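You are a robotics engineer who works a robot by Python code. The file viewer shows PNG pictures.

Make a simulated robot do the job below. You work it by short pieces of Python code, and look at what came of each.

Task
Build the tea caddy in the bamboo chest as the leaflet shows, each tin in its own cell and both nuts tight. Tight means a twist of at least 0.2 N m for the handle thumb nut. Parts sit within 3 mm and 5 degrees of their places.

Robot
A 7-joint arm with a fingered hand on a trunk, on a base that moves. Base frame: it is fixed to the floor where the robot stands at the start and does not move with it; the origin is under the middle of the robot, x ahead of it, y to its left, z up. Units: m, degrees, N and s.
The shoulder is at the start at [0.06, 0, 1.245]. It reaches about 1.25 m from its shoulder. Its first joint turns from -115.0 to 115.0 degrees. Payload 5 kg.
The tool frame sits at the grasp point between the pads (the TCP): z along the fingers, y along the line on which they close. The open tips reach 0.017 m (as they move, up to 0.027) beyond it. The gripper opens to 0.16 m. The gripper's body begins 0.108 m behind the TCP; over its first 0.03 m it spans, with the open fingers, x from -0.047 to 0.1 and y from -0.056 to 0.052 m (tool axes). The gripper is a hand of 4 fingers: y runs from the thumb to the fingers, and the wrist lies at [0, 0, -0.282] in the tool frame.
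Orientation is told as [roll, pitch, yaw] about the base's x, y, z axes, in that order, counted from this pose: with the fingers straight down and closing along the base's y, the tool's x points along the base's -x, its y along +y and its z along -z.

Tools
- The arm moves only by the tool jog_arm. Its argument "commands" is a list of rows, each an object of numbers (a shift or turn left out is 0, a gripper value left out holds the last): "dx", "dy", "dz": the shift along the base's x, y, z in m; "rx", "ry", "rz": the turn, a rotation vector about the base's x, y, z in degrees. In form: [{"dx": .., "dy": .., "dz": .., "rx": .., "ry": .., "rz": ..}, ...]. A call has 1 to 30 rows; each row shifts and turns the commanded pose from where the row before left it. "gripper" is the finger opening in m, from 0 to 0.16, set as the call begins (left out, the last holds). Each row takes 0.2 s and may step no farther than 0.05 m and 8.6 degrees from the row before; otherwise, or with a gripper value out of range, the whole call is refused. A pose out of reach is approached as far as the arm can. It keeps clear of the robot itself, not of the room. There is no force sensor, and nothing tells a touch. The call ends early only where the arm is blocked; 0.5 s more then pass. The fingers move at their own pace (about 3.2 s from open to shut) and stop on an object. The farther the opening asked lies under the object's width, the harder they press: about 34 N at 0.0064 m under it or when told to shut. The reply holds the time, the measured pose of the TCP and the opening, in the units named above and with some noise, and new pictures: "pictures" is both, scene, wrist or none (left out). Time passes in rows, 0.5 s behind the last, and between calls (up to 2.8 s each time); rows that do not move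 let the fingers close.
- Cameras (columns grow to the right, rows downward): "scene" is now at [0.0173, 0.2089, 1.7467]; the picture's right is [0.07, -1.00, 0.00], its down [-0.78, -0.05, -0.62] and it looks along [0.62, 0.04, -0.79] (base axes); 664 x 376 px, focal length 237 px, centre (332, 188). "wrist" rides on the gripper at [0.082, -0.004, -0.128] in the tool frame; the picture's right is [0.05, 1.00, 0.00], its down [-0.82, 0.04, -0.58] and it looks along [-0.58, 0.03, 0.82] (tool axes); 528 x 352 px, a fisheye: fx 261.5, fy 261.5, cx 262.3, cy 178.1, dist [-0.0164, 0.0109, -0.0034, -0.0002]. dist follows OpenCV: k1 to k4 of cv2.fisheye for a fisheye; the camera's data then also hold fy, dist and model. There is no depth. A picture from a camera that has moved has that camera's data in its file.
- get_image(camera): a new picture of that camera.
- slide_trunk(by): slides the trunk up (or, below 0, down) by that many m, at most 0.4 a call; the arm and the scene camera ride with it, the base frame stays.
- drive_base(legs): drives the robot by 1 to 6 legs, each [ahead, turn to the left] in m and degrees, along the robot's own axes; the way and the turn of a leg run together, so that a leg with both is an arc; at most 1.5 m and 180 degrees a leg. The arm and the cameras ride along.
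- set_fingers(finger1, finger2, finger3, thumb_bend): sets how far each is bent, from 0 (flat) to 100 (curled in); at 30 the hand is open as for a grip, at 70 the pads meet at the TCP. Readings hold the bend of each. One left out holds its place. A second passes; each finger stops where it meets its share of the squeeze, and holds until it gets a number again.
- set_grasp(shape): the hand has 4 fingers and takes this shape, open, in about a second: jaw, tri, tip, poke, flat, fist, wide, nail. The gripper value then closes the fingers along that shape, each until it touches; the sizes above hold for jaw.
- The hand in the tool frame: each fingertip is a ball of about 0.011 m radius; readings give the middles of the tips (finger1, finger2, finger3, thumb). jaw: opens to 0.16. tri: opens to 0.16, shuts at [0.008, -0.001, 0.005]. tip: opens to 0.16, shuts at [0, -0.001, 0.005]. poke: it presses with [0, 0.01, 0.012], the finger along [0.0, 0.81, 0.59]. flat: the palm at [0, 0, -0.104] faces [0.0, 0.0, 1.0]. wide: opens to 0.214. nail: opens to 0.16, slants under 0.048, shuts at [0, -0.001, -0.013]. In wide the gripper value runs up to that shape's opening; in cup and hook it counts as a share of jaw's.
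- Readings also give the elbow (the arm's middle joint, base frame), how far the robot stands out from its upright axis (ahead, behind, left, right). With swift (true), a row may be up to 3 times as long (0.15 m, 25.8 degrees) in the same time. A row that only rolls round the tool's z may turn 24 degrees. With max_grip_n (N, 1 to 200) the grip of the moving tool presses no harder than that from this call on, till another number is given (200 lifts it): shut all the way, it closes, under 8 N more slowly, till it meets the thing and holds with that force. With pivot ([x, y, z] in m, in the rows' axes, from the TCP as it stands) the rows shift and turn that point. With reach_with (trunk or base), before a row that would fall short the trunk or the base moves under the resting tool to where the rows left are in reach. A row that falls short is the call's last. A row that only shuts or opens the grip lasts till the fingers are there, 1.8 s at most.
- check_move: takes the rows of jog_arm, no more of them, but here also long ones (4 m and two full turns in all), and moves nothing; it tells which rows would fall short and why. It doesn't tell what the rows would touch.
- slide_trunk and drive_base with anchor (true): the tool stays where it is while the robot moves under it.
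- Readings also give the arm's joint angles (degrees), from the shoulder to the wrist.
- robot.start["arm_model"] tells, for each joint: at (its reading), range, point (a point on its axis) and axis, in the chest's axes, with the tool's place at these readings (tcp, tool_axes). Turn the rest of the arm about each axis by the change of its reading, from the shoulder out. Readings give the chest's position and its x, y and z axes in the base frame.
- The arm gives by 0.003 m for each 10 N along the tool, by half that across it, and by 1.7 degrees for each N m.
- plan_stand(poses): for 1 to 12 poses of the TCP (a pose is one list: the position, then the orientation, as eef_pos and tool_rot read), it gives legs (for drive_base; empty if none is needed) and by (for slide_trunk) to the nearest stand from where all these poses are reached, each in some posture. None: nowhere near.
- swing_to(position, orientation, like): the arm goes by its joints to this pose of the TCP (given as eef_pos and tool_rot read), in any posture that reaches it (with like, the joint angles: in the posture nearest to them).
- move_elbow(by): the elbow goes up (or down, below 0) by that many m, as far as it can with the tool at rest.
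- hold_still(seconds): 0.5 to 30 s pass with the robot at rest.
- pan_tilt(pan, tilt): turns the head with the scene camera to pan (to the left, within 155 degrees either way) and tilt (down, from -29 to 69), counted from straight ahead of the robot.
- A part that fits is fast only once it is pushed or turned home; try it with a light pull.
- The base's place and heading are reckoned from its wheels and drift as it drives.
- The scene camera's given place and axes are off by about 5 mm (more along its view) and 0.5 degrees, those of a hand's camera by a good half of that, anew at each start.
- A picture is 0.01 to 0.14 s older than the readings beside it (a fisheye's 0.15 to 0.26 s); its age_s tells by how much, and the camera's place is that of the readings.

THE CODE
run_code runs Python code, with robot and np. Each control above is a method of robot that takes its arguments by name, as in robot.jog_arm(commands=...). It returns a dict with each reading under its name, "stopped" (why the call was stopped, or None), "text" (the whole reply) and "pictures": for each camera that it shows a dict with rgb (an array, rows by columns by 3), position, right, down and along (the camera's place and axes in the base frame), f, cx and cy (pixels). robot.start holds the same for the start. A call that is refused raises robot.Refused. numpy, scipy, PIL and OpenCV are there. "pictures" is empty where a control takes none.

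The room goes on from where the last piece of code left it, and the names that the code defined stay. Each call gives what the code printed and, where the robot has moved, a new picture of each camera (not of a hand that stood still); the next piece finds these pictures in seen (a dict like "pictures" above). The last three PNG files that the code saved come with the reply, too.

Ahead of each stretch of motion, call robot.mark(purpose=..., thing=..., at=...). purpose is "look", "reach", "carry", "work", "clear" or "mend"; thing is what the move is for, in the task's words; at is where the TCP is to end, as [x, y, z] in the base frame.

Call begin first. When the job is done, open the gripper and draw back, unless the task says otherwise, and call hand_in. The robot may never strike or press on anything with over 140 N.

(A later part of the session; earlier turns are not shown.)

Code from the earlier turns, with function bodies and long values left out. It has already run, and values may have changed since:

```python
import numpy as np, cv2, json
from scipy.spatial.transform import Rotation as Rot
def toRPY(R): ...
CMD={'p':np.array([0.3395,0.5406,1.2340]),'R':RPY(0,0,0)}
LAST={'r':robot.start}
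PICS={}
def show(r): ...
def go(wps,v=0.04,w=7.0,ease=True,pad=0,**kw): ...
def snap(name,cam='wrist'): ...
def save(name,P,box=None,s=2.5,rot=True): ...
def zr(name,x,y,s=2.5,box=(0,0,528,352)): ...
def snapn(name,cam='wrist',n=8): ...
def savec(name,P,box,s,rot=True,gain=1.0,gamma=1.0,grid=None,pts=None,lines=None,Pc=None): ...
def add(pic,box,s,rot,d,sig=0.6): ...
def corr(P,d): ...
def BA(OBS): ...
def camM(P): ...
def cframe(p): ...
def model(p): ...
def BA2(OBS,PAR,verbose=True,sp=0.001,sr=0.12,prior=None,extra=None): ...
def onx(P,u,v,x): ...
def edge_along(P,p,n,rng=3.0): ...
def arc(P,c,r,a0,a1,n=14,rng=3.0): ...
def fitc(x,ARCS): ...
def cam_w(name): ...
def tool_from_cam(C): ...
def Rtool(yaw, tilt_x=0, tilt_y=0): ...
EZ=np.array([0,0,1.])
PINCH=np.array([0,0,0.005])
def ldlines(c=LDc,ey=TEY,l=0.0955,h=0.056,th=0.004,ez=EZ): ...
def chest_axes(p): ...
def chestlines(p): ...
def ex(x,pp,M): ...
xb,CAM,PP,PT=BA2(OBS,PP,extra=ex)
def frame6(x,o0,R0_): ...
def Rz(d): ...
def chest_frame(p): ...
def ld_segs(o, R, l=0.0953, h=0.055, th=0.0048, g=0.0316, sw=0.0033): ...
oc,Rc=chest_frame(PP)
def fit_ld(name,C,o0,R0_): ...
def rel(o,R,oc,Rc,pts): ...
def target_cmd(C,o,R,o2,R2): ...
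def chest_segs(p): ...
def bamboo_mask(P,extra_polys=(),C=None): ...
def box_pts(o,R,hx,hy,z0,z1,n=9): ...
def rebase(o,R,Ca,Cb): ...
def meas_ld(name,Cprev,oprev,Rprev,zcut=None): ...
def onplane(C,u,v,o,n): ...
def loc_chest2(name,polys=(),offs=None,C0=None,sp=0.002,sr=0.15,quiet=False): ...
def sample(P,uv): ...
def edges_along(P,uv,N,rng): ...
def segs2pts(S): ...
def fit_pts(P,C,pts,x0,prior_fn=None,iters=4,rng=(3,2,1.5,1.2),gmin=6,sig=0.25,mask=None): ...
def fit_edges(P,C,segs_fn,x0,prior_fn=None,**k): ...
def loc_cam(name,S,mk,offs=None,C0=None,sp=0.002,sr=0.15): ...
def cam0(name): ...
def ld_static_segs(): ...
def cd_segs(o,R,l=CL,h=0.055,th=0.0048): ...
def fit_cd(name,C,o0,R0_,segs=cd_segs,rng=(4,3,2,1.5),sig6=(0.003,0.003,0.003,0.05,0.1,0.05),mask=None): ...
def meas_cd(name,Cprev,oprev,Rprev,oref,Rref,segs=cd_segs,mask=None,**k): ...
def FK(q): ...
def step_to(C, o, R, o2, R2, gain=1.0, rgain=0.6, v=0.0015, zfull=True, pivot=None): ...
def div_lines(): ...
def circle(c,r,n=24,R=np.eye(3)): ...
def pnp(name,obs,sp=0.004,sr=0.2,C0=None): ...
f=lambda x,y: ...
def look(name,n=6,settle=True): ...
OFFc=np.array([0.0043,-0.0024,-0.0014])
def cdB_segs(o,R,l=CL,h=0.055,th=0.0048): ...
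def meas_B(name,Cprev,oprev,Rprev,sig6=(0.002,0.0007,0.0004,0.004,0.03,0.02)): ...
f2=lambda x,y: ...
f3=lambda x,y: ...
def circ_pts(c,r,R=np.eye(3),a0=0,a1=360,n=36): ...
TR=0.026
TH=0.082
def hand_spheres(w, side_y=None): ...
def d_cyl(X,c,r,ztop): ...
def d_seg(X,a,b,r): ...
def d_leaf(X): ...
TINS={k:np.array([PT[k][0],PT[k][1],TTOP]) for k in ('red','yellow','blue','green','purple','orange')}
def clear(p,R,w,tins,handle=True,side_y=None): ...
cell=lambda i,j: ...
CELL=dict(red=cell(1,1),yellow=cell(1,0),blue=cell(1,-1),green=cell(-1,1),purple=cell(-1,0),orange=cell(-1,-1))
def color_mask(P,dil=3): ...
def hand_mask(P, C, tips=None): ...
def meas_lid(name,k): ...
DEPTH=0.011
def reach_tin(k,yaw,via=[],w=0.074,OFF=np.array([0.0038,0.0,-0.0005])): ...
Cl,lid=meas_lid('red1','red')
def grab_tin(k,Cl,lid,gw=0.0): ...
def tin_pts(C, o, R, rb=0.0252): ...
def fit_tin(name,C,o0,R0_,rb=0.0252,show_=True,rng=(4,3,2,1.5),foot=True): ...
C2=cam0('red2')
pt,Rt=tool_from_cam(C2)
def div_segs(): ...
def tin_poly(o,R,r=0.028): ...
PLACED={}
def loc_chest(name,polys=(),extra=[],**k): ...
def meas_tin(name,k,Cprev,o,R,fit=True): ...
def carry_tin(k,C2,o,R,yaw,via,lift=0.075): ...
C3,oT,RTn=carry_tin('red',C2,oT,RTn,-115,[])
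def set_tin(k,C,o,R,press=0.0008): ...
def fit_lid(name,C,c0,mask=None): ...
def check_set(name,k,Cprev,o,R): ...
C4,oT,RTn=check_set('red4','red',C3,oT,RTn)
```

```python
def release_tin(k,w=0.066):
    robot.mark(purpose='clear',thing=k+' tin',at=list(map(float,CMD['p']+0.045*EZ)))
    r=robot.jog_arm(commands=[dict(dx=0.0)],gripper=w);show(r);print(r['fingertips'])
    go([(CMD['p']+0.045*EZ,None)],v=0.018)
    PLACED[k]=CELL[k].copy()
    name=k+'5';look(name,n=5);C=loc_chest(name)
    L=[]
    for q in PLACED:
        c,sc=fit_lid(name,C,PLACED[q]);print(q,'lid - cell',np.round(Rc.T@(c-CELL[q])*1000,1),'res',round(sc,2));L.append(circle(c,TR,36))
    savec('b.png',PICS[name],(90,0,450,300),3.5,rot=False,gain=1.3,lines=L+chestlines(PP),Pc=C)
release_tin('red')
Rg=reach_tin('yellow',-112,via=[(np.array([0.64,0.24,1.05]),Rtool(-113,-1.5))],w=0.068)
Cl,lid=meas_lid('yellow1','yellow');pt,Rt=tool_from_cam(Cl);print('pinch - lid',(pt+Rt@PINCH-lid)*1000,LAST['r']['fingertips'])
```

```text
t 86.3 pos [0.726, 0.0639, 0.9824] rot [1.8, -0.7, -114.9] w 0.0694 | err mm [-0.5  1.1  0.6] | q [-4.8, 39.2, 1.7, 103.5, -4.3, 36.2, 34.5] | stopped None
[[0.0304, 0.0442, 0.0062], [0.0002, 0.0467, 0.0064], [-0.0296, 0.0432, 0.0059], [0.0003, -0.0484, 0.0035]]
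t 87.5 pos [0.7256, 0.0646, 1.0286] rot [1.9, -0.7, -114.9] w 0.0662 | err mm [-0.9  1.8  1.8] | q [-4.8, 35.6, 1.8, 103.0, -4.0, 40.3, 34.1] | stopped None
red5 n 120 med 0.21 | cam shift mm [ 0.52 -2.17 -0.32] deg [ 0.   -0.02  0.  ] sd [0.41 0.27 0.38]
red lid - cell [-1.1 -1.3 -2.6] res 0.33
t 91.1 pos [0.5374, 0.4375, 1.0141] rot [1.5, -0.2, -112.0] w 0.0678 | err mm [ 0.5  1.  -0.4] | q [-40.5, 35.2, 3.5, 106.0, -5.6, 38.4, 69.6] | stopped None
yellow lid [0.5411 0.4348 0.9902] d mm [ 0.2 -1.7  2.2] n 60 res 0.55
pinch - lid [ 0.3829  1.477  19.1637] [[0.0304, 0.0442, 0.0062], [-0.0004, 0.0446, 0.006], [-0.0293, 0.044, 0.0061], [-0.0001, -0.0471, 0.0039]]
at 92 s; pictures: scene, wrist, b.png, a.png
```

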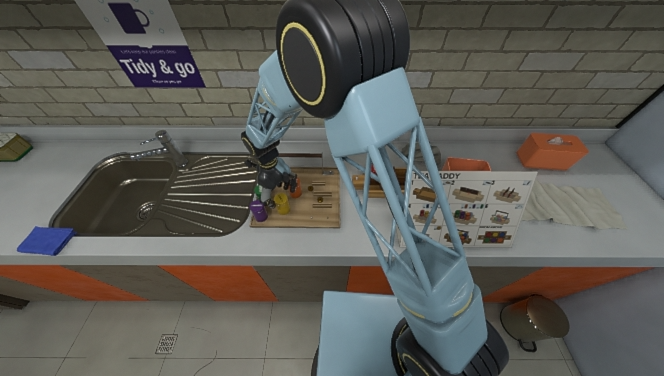

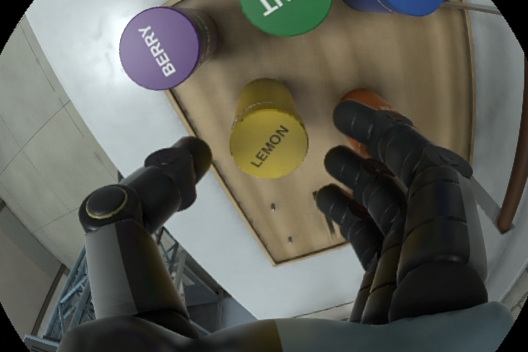

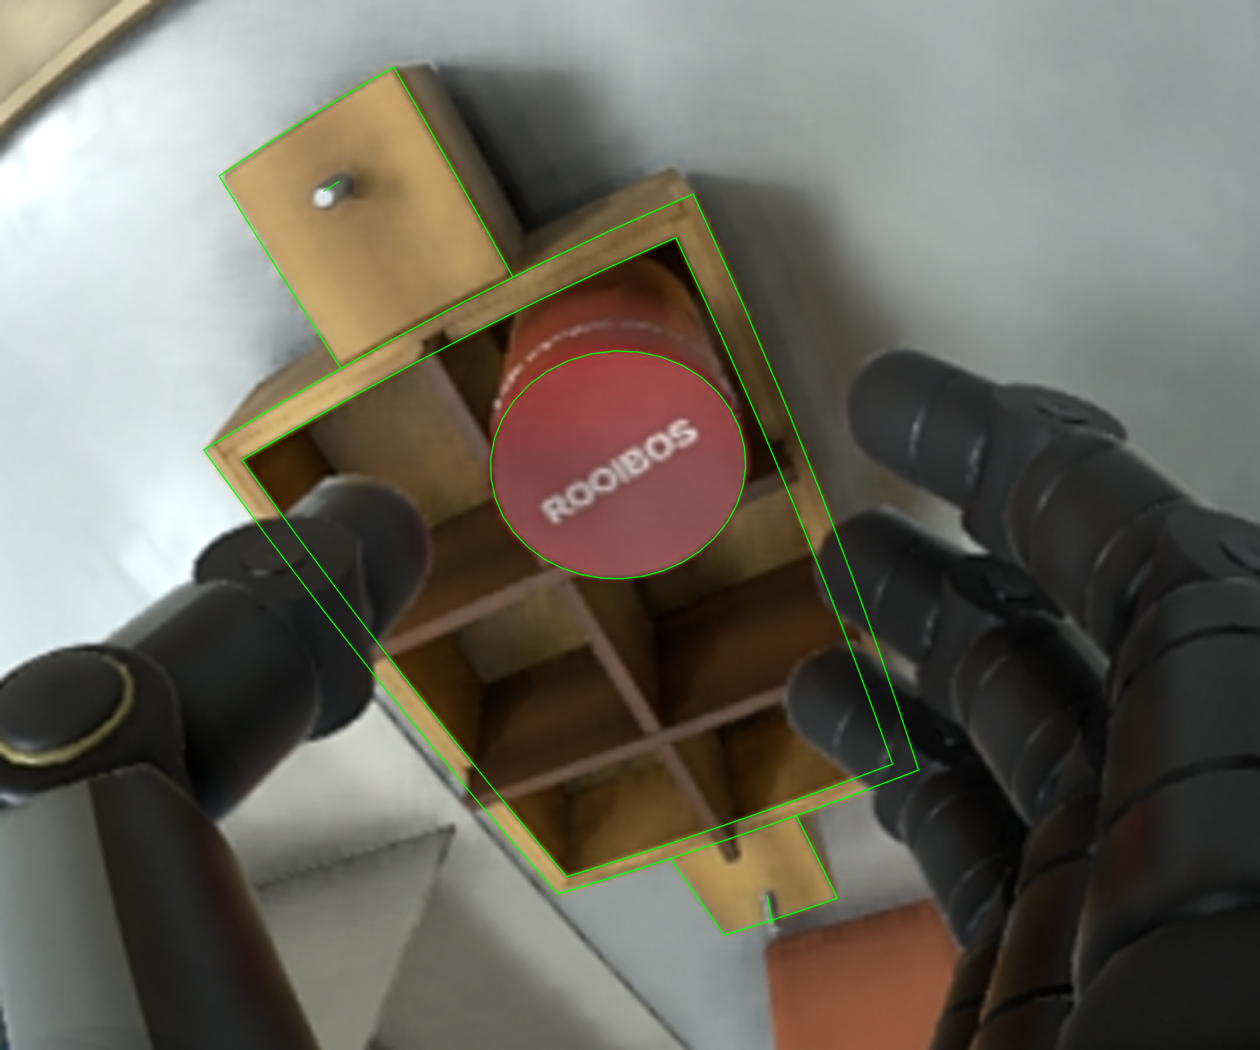

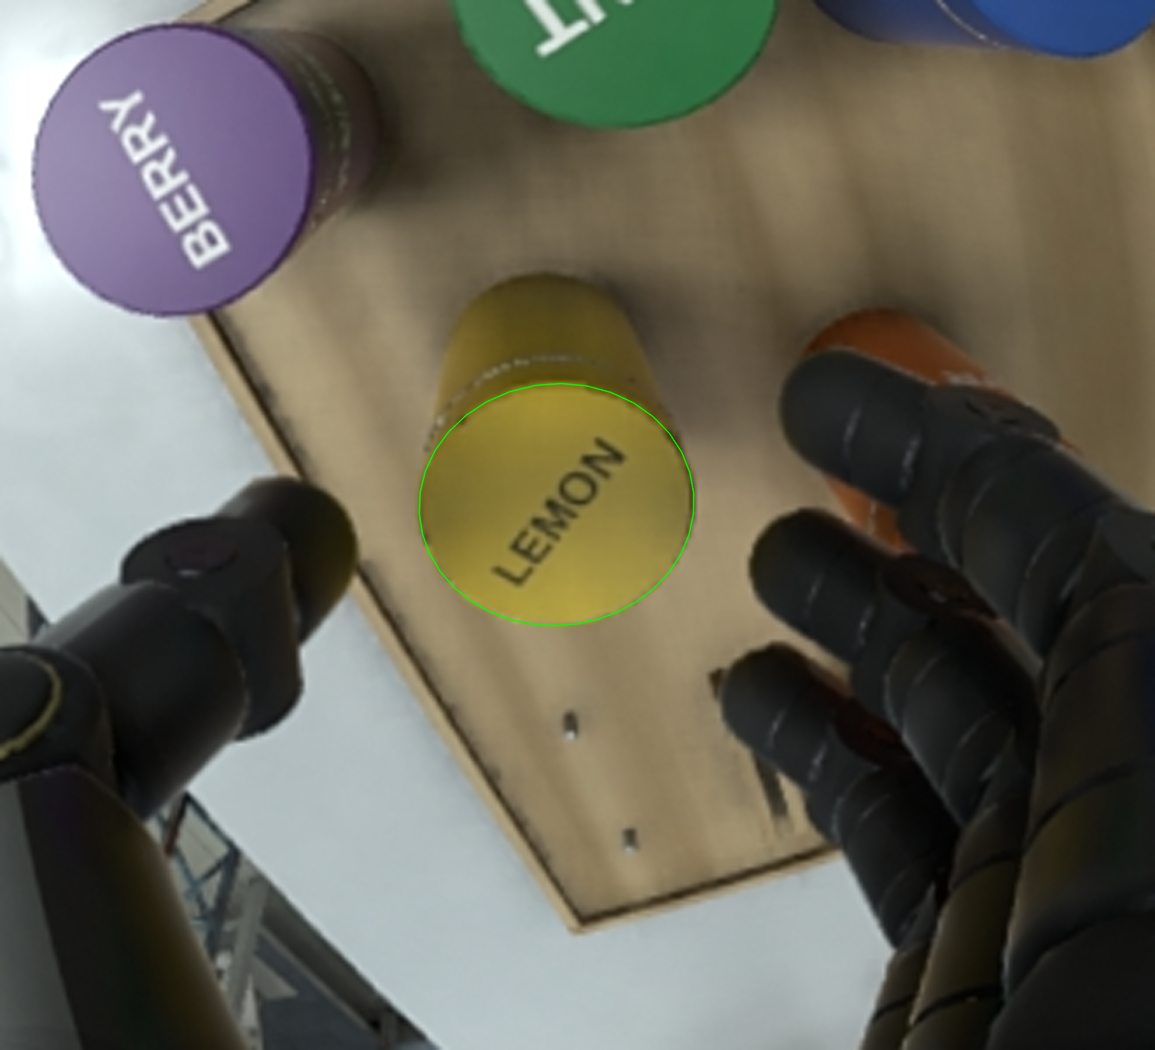

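```python
def fit_lid(name,C,c0,sz=0.0002):
    mk=hand_mask(PICS[name],C);best=None
    for off in [(0,0),(0.0015,0),(-0.0015,0),(0,0.0015),(0,-0.0015)]:
        x,sd,r=fit_pts(PICS[name],C,lambda x:circ_pts(c0+x,TR+0.0001,n=60),[*off,0],lambda x:[x[2]/sz],rng=(3,2,1.5),mask=mk,gmin=4)
        sc=np.nanmean(np.minimum(np.abs(r),1))
        if best is None or sc<best[0]: best=(sc,x)
    return c0+best[1],best[0]
def meas_lid(name,k,new=True):
    if new: look(name,n=4)
    C=cam0(name);c,sc=fit_lid(name,C,TINS[k],sz=0.0004);pt,Rt=tool_from_cam(C)
    print(k,'lid',c,'d mm',np.round((c-TINS[k])*1000,1),'res',round(sc,2),'pinch - lid',np.round((pt+Rt@PINCH-c)*1000,1))
    savec('a.png',PICS[name],(110,0,440,300),3,rot=False,gain=1.2,lines=[circle(c,TR,36)],Pc=C)
    return C,c
def held(k):
    C2=cam0(k+'2');pt,Rt=tool_from_cam(C2)
    o,R=fit_tin(k+'2',C2,pt+Rt@PINCH+DEPTH*EZ,np.eye(3),rb=0.0258);print('lid in tool',Rt.T@(o-pt));return C2,o,R
Cl,lid=meas_lid('yellow1','yellow',new=False)
r=grab_tin('yellow',Cl,lid)
C2,oT,RTn=held('yellow')
OFFc=np.array([0.0046,-0.0012,-0.0012])
def carry_tin(k,C2,o,R,yaw,via,lift=0.10,top=0.036):
    pt,Rt=tool_from_cam(C2);Rn=Rtool(yaw,-1.5);D=Rn@CMD['R'].T
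    p=CELL[k]+0.063*EZ+D@(pt-o)-OFFc
    robot.mark(purpose='carry',thing=k+' tin',at=list(map(float,p-0.063*EZ)))
    p0=CMD['p'].copy();R0_=CMD['R'].copy()
    ya=toRPY(R0_)[2];ya=ya-360 if ya>60 else ya
    wps=[(p0+lift*EZ,R0_)]+[(np.array(v[:3]),Rtool(ya+(yaw-ya)*v[3],-1.5)) for v in via]+[(p+top*EZ,Rn),(p,Rn)]
    r=go(wps,v=0.035,w=8);print(r['fingertips'])
    return meas_tin(k+'3',k,C2,o,R)
if abs(r['fingertips'][1][1]-0.0345)<0.003 and np.degrees(np.arccos(RTn[2,2]))<4:
    C3,oT,RTn=carry_tin('yellow',C2,oT,RTn,-115,[(0.585,0.33,1.085,0.3)],lift=0.075)
```

```text
yellow lid [0.5408 0.4341 0.989 ] d mm [-0.  -2.4  1. ] res 0.6 pinch - lid [ 0.6  2.2 20.4]
t 92.7 pos [0.5375, 0.4353, 0.9836] rot [1.5, 0.0, -111.8] w 0.0678 | err mm [1.2 1.  0.5] | q [-40.6, 37.5, 3.1, 106.8, -5.7, 35.3, 69.7] | stopped None
t 94.2 pos [0.5375, 0.4355, 0.9837] rot [1.5, 0.0, -111.8] w 0.0421 | err mm [1.2 1.2 0.6] | q [-40.6, 37.5, 3.1, 106.8, -5.7, 35.3, 69.7] | stopped None
[[0.0304, 0.0264, 0.0056], [-0.0001, 0.0355, 0.006], [-0.0295, 0.025, 0.0062], [-0.0011, -0.0364, 0.005]] [62.0, 58.0, 63.0, 58.0]
tin fit d [0.6 2.1 1.5] n 64 med 0.15 rb 0.0258 axis tilt deg [-0.01 -0.31] sd [0.08 0.07]
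lid in tool [ 0.0022  0.0002 -0.0075]
t 98.3 pos [0.7283, -0.0021, 1.0451] rot [1.2, -0.1, -114.9] w 0.0 | err mm [-1.1 -0.3  0.4] | q [-0.1, 34.2, 0.2, 102.6, -1.1, 42.1, 25.9] | stopped None
[[0.0293, -0.0019, 0.0025], [-0.0007, 0.0134, 0.0065], [-0.0302, -0.0015, 0.0026], [0.0011, -0.0048, 0.0023]]
yellow3 n 63 med 0.12 | cam shift mm [-0.29 -1.72 -1.79] deg [ 0.01 -0.05 -0.03] sd [0.54 0.54 0.39]
tin fit d [4.5 2.5 2.3] n 25 med 0.57 rb 0.0261 axis tilt deg [ 1.36 -3.57] sd [0.19 0.3 ]
lid - cell [ 4.2  1.4 66.1] foot - cell [ 2.6  6.7 66.3]
at 99 s; pictures: scene, wrist, a.png
```

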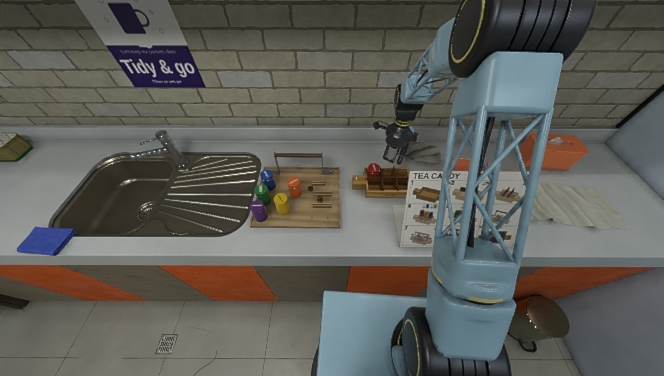

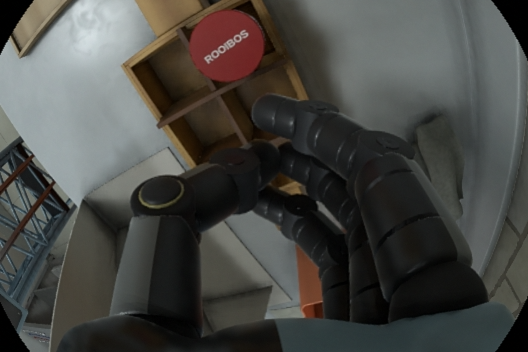

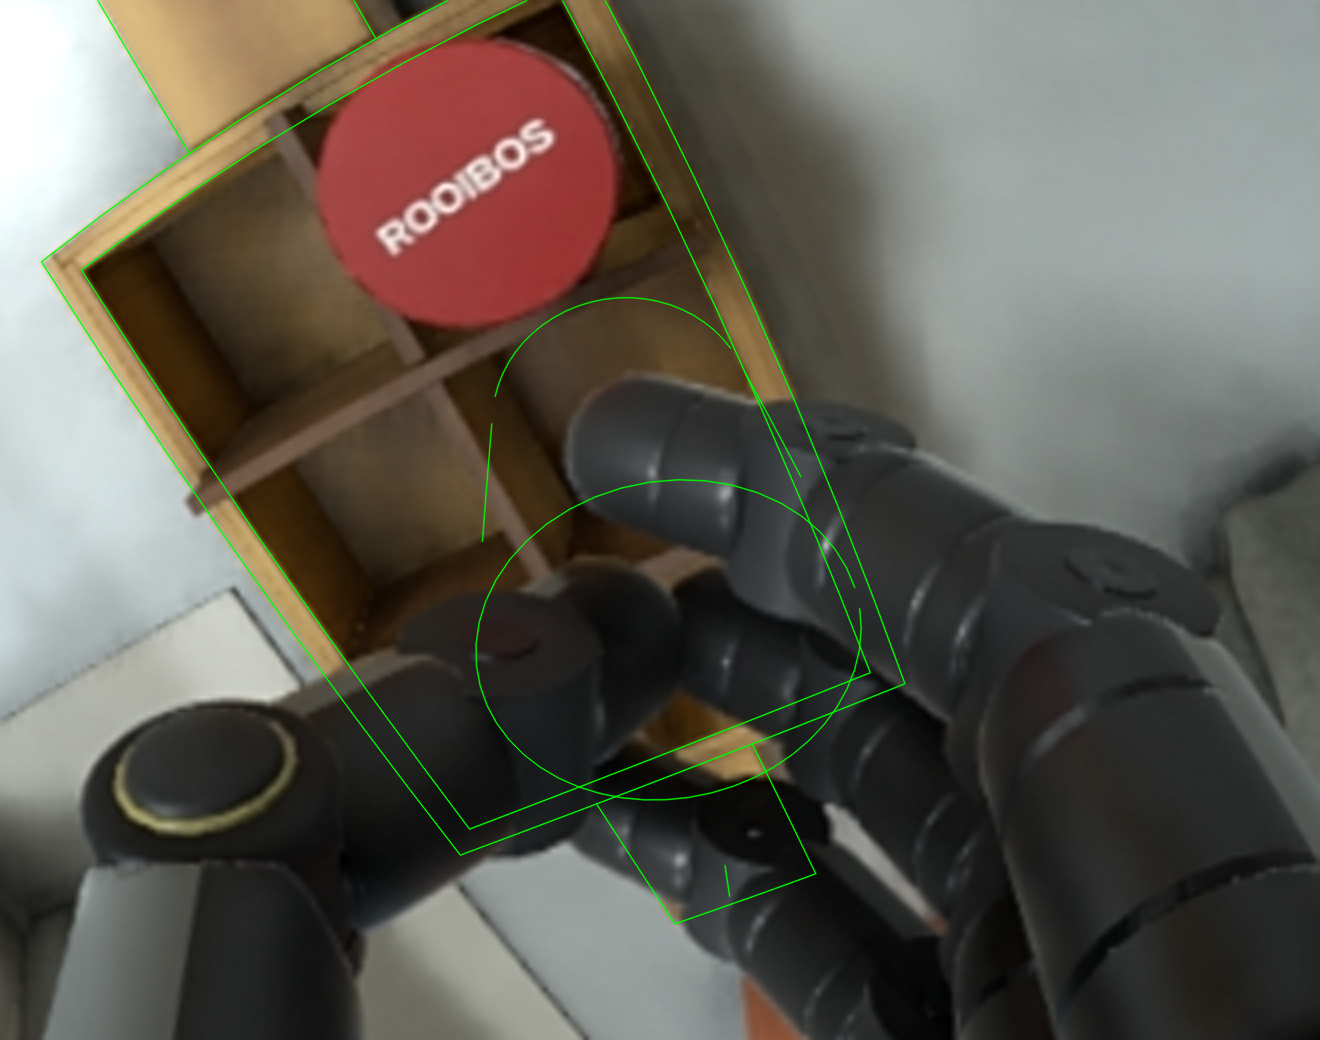

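```python
snapn('S4','scene',12)
savec('a.png',PICS['S4'],(240,135,420,240),8,rot=False,lines=[circle(c,TR) for c in TINS.values()],Pc=CAM['S1'])
savec('b.png',PICS['yellow2'],(110,0,440,260),4,rot=False,gain=1.3)
```

```text
at 99 s; pictures: a.png, b.png
```

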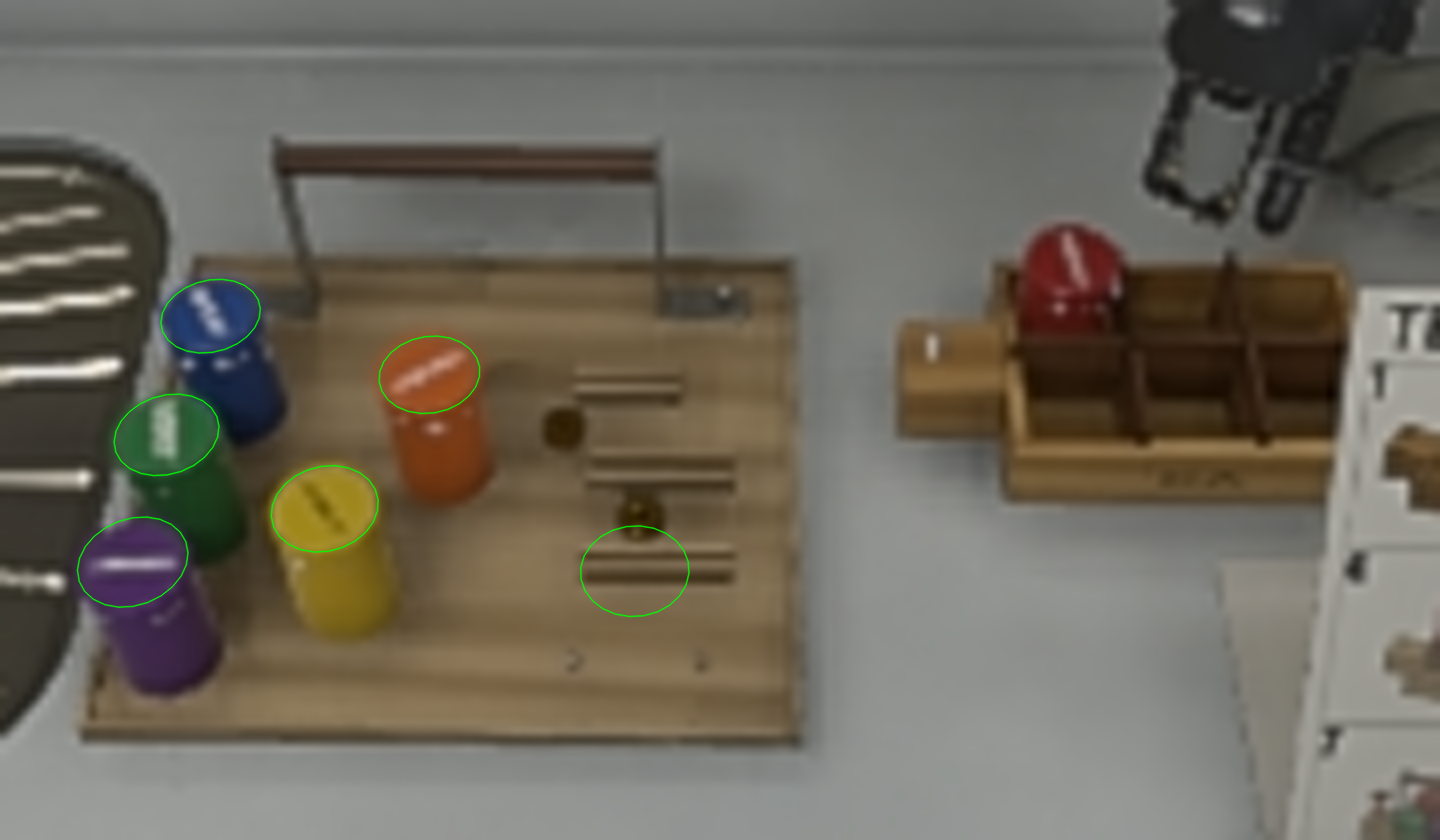

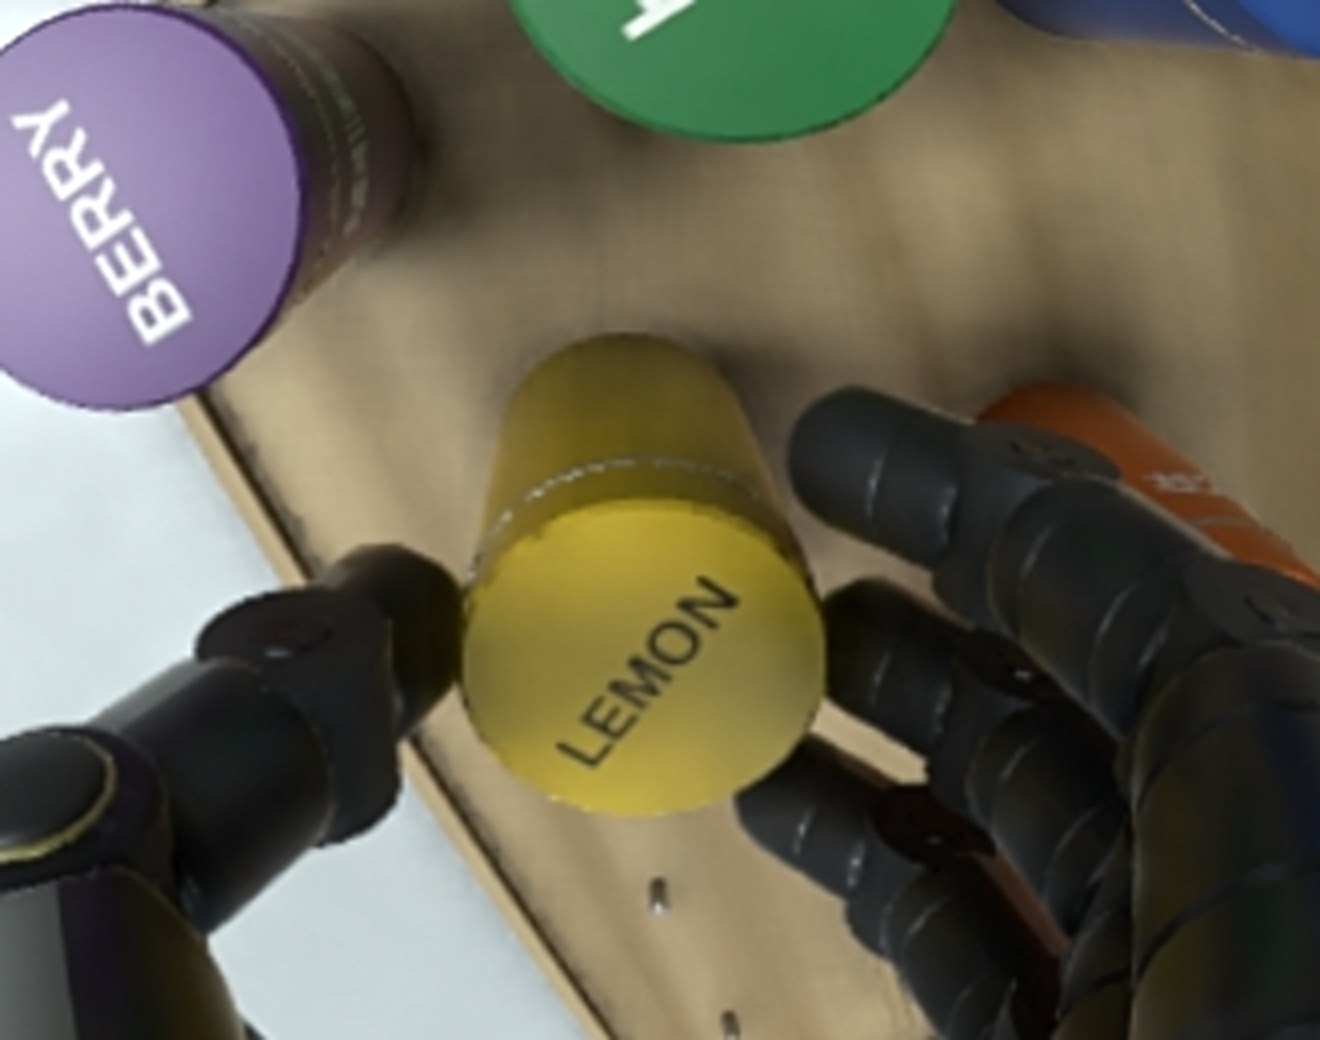

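```python
def fit_upright(name,C,c0,sz=0.0006,foot=True):
    mk=hand_mask(PICS[name],C);best=None
    for off in [(0,0),(0.0015,0),(-0.0015,0),(0,0.0015),(0,-0.0015)]:
        x,sd,r=fit_pts(PICS[name],C,lambda x:tin_pts(C,c0+x,np.eye(3),rb=0.0258),[*off,0],lambda x:[x[2]/sz],rng=(3,2,1.5),mask=mk,gmin=5)
        sc=np.nanmean(np.minimum(np.abs(r),1))
        if best is None or sc<best[0]: best=(sc,x)
    return c0+best[1],best[0]
def meas_lid(name,k,new=True):
    if new: look(name,n=4)
    C=cam0(name);c,sc=fit_upright(name,C,TINS[k]);pt,Rt=tool_from_cam(C)
    print(k,'lid',c,'d mm',np.round((c-TINS[k])*1000,1),'res',round(sc,2),'pinch - lid',np.round((pt+Rt@PINCH-c)*1000,1))
    X,D=tin_pts(C,c,np.eye(3),0.0258)
    savec('c.png',PICS[name],(110,0,440,260),3,rot=False,gain=1.2,lines=[X[:48],X[48:72],X[72:82],X[82:]],Pc=C)
    return C,c
def squeeze(gw=0.0,n=20,maxit=4):
    r=robot.jog_arm(commands=[dict(dx=0.0)],gripper=gw,max_grip_n=n);print(r['time'],r['fingertips'])
    for i in range(maxit):
        r0=r;r=robot.hold_still(seconds=0.5);print(r['time'],r['fingertips'],r['width'])
        if abs(r['width']-r0['width'])<0.0012: break
    show(r);return r
def grab_tin(k,Cl,lid):
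    pt,Rt=tool_from_cam(Cl);d=lid-DEPTH*EZ-(pt+Rt@PINCH)
    go([(CMD['p']+d*[1,1,0.4],None),(CMD['p']+d,None)],v=0.013)
    r=squeeze();snapn(k+'2',n=4);return r
meas_lid('yellow1','yellow',new=False)
k='yellow';Rg=Rtool(-112,-1.5);OFF=np.array([0.0042,0.0,-0.0005]);pg=TINS[k]-DEPTH*EZ-Rg@PINCH
robot.mark(purpose='mend',thing='yellow tin',at=list(map(float,pg-OFF)))
go([(np.array([0.64,0.22,1.06]),Rtool(-113,-1.5)),(pg-OFF+0.06*EZ,Rg),(pg-OFF+0.032*EZ,Rg)],v=0.04,w=8,gripper=0.068,max_grip_n=20)
Cl,lid=meas_lid('yellow1b','yellow')
r=grab_tin('yellow',Cl,lid)
C2,oT,RTn=held('yellow')
```

```text
yellow lid [0.5412 0.4355 0.9907] d mm [ 0.3 -1.   2.7] res 0.43 pinch - lid [ 0.2  0.8 18.6]
t 102.4 pos [0.5358, 0.4368, 1.016] rot [1.5, -0.1, -112.0] w 0.0676 | err mm [-0.7  0.3  1.5] | q [-41.3, 35.0, 2.5, 106.2, -4.7, 38.4, 69.0] | stopped None
yellow lid [0.5396 0.4357 0.9904] d mm [-1.2 -0.7  2.4] res 0.39 pinch - lid [-0.4  0.4 19.5]
t 103.9 pos [0.5377, 0.4371, 0.9863] rot [1.5, -0.1, -112.0] w 0.0676 | err mm [0.8 1.  2.3] | q [-41.4, 37.5, 2.2, 106.5, -4.8, 35.5, 69.1] | stopped None
105.4 [[0.0303, 0.0243, 0.0069], [-0.0006, 0.0354, 0.0069], [-0.0302, 0.0215, 0.007], [0.0006, -0.0379, 0.0043]]
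105.9 [[0.0304, 0.0194, 0.007], [-0.0006, 0.0354, 0.0069], [-0.0297, 0.0149, 0.0071], [0.0006, -0.0379, 0.0043]] 0.0358
106.4 [[0.0305, 0.0171, 0.0066], [-0.0001, 0.0328, 0.0056], [-0.0296, 0.0103, 0.0069], [-0.0002, -0.0376, 0.0042]] 0.0327
106.9 [[0.0305, 0.0171, 0.0066], [-0.0001, 0.0328, 0.0056], [-0.0299, 0.011, 0.0057], [-0.0002, -0.0376, 0.0042]] 0.0332
t 106.9 pos [0.5379, 0.4367, 0.9861] rot [1.5, 0.0, -112.0] w 0.0332 | err mm [1.  0.6 2.1] | q [-41.4, 37.5, 2.2, 106.6, -4.8, 35.4, 69.0] | stopped None
tin fit d [-1.   1.8  0.1] n 55 med 0.16 rb 0.0258 axis tilt deg [ 0.68 -0.2 ] sd [0.1  0.09]
lid in tool [ 0.0013 -0.0013 -0.0061]
at 107 s; pictures: scene, wrist, c.png, a.png
```

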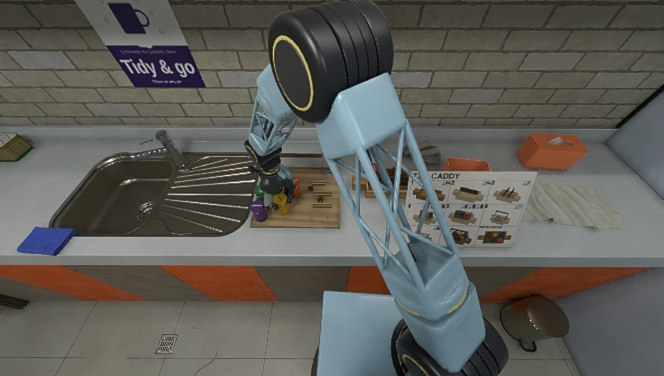

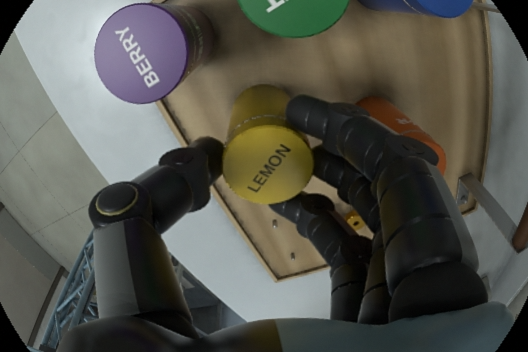

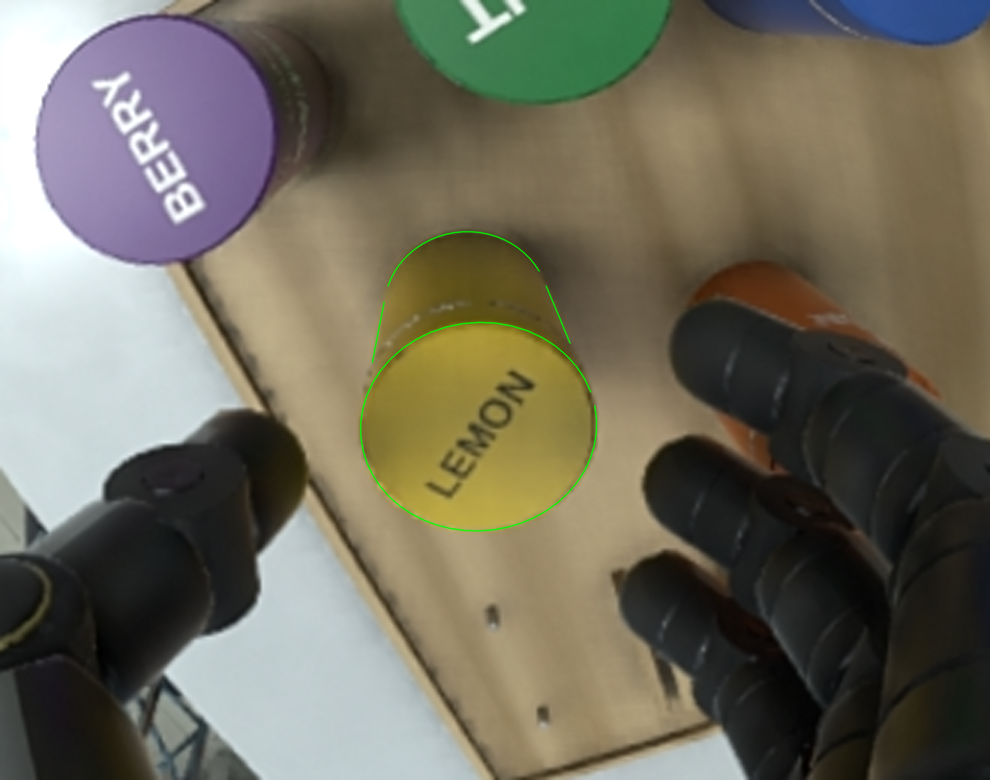

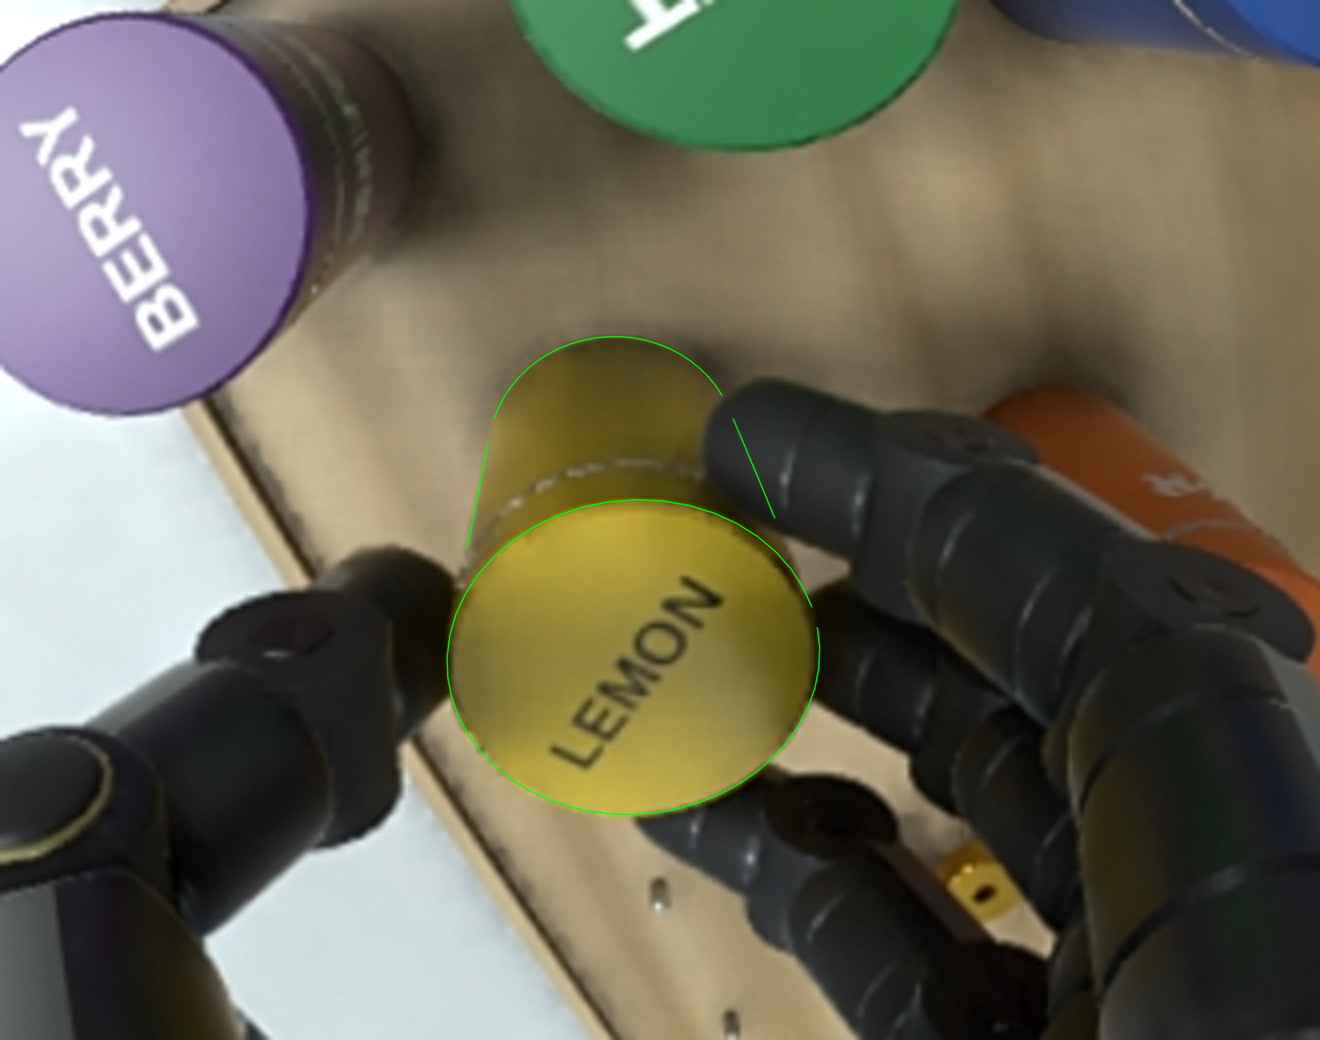

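```python
def carry_tin(k,C2,o,R,yaw,via,lift=0.10,top=0.036):
    pt,Rt=tool_from_cam(C2);Rn=Rtool(yaw,-1.5);D=Rn@CMD['R'].T
    p=CELL[k]+0.063*EZ+D@(pt-o)-OFFc
    robot.mark(purpose='carry',thing=k+' tin',at=list(map(float,p-0.063*EZ)))
    p0=CMD['p'].copy();R0_=CMD['R'].copy()
    ya=toRPY(R0_)[2];ya=ya-360 if ya>60 else ya
    r=go([(p0+0.03*EZ,R0_)],v=0.011)
    if r['fingertips'][1][1]-r['fingertips'][3][1]<0.066: print('NOT HELD',r['fingertips']);return None,o,R
    wps=[(p0+lift*EZ,R0_)]+[(np.array(v[:3]),Rtool(ya+(yaw-ya)*v[3],-1.5)) for v in via]+[(p+top*EZ,Rn),(p,Rn)]
    r=go(wps,v=0.035,w=8);print(r['fingertips'])
    return meas_tin(k+'3',k,C2,o,R)
C3,oT,RTn=carry_tin('yellow',C2,oT,RTn,-115,[(0.585,0.33,1.085,0.3)],lift=0.075)
```

```text
t 108.0 pos [0.5365, 0.4371, 1.0143] rot [1.5, -0.1, -112.0] w 0.0332 | err mm [-0.4  1.   0.3] | q [-41.3, 35.0, 2.4, 106.3, -4.5, 38.3, 68.7] | stopped None
t 112.1 pos [0.73, -0.0017, 1.0456] rot [1.6, -0.1, -115.0] w 0.0329 | err mm [-1.1 -0.1 -0.5] | q [-0.8, 34.3, -0.7, 102.5, -0.6, 41.9, 25.6] | stopped None
[[0.0304, 0.0177, 0.0065], [-0.0001, 0.0328, 0.0056], [-0.0299, 0.0102, 0.0069], [0.0002, -0.036, 0.0038]]
yellow3 n 73 med 0.14 | cam shift mm [ 1.18 -1.45 -0.43] deg [ 0.04 -0.07 -0.03] sd [0.52 0.45 0.38]
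tin fit d [ 0.1 -0.3  0. ] n 54 med 0.12 rb 0.0261 axis tilt deg [ 0.57 -0.63] sd [0.1  0.09]
lid - cell [-0.6 -1.6 62.3] foot - cell [-1.4 -0.6 62.3]
at 113 s; pictures: scene, wrist, a.png
```

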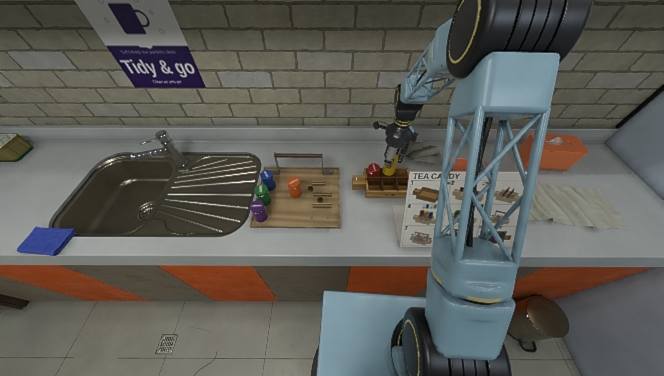

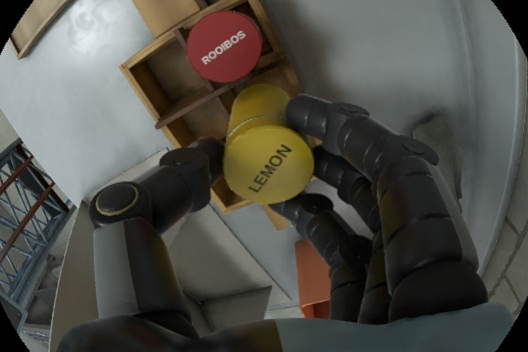

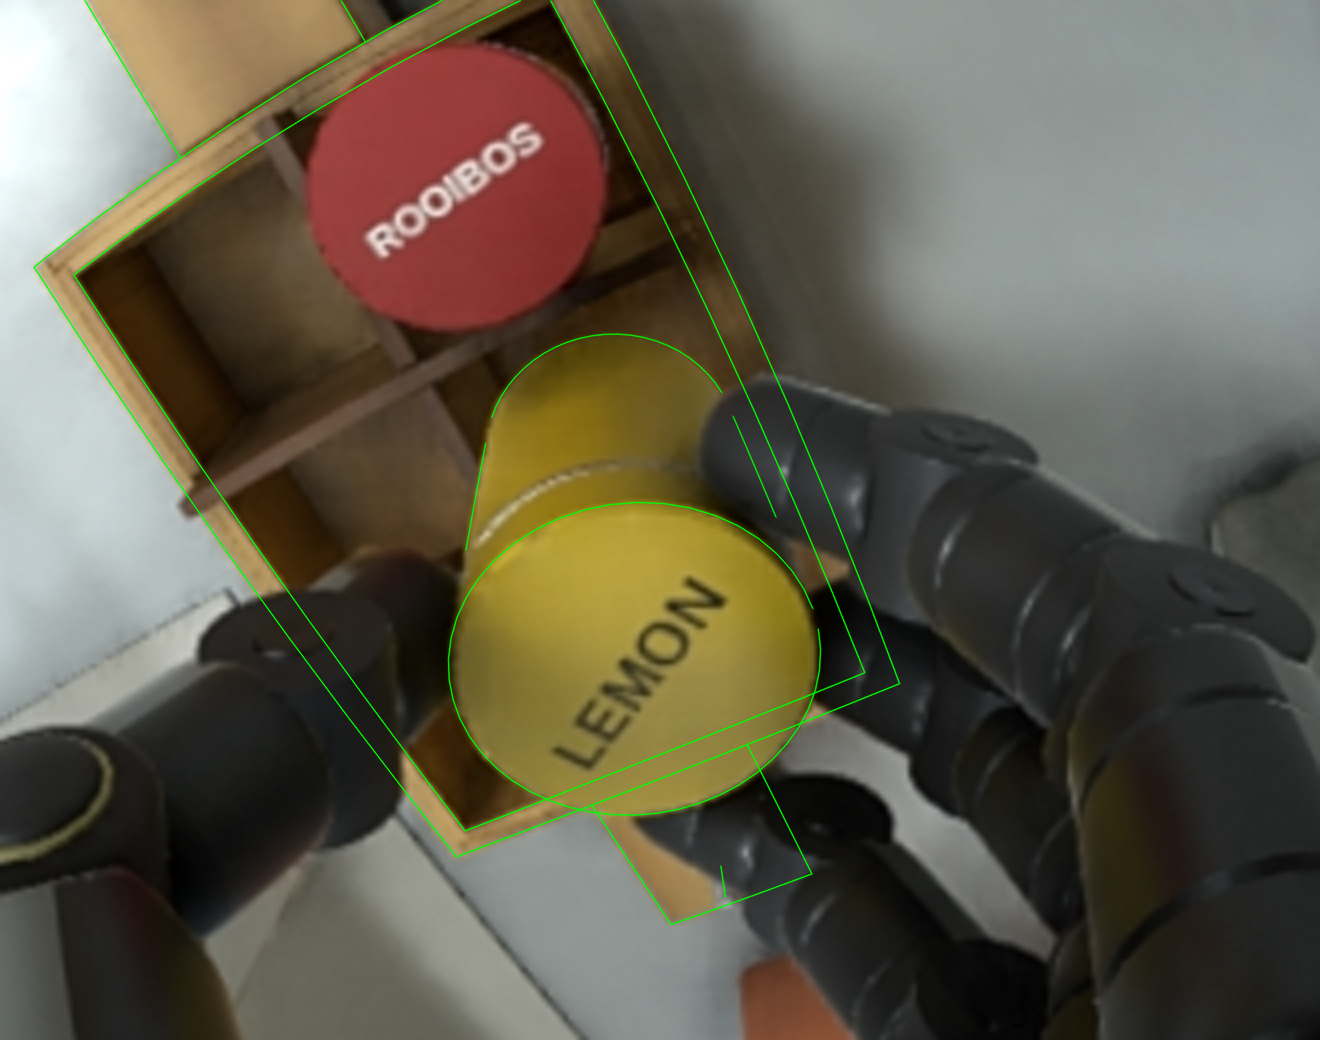

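```python
def check_set(name,k,Cprev,o,R):
    look(name,n=5);C0=cam0(name);o,R=rebase(o,R,Cprev,C0)
    C=loc_chest(name,[tin_poly(o,R)]);o,R=rebase(o,R,C0,C)
    print(k,'held: lid - cell',np.round(Rc.T@(o-CELL[k])*1000,1),'foot',np.round(Rc.T@(o-TH*R[:,2]+TH*EZ-CELL[k])*1000,1))
    savec('a.png',PICS[name],(90,0,450,300),3,rot=False,gain=1.3,lines=[circle(o,TR,36)]+chestlines(PP),Pc=C)
    return C,o,R
def footerr(k,o,R): return Rc.T@(o-TH*R[:,2]+TH*EZ-CELL[k])
set_tin('yellow',C3,oT,RTn)
C4,oT,RTn=check_set('yellow4','yellow',C3,oT,RTn)
e=footerr('yellow',oT,RTn)
if np.hypot(*e[:2])<0.0018 and e[2]<0.002:
    release_tin('yellow')
    Rg=reach_tin('blue',-172,via=[(np.array([0.68,0.16,1.07]),Rtool(-130,-1.5)),(np.array([0.655,0.40,1.07]),Rtool(-165,-1.5))],w=0.068)
    Cl,lid=meas_lid('blue1','blue')
```

```text
t 113.5 pos [0.7318, 0.0014, 1.0413] rot [2.4, -0.3, -114.9] w 0.0329 | err mm [0.1 1.5 0.2] | q [-1.5, 34.4, -1.1, 103.0, -1.0, 40.7, 26.3] | stopped None
t 114.9 pos [0.7311, 0.0008, 0.9854] rot [2.4, -0.3, -114.9] w 0.033 | err mm [-0.6  0.9  2.4] | q [-1.6, 39.0, -1.2, 103.6, -0.9, 35.5, 26.3] | stopped None
yellow4 n 85 med 0.13 | cam shift mm [-0.28 -1.9  -0.68] deg [ 0.04 -0.11 -0.05] sd [0.32 0.31 0.34]
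yellow held: lid - cell [-0.3  0.8  1. ] foot [-0.3  1.   1. ]
t 117.1 pos [0.7318, 0.0008, 0.9839] rot [2.4, -0.3, -114.9] w 0.0729 | err mm [0.1 0.9 0.9] | q [-1.5, 39.1, -1.2, 103.7, -0.9, 35.4, 26.3] | stopped None
[[0.0298, 0.0431, 0.0064], [0.0001, 0.0458, 0.0052], [-0.0295, 0.0432, 0.0055], [0.0004, -0.0511, 0.0043]]
t 118.3 pos [0.7307, 0.0017, 1.0287] rot [2.4, -0.3, -114.9] w 0.0667 | err mm [-1.   1.8  0.7] | q [-1.6, 35.4, -1.3, 103.3, -0.8, 39.4, 26.2] | stopped None
yellow5 n 110 med 0.23 | cam shift mm [-0.29 -2.25  0.07] deg [ 0.01 -0.11 -0.1 ] sd [0.4  0.37 0.3 ]
red lid - cell [0.1 1.3 0. ] res 0.56
yellow lid - cell [-0.6  0.3 -0.1] res 0.43
t 122.4 pos [0.6568, 0.5243, 1.0154] rot [1.5, -0.1, -171.8] w 0.0683 | err mm [0.1 2.6 0.9] | q [-49.0, 49.6, -12.1, 78.2, 9.9, 54.4, 116.8] | stopped None
blue lid [0.6603 0.5228 0.991 ] d mm [-0.2  1.2  3. ] res 0.46 pinch - lid [-0.5 -0.  19.1]
at 123 s; pictures: scene, wrist, a.png, b.png, c.png
```

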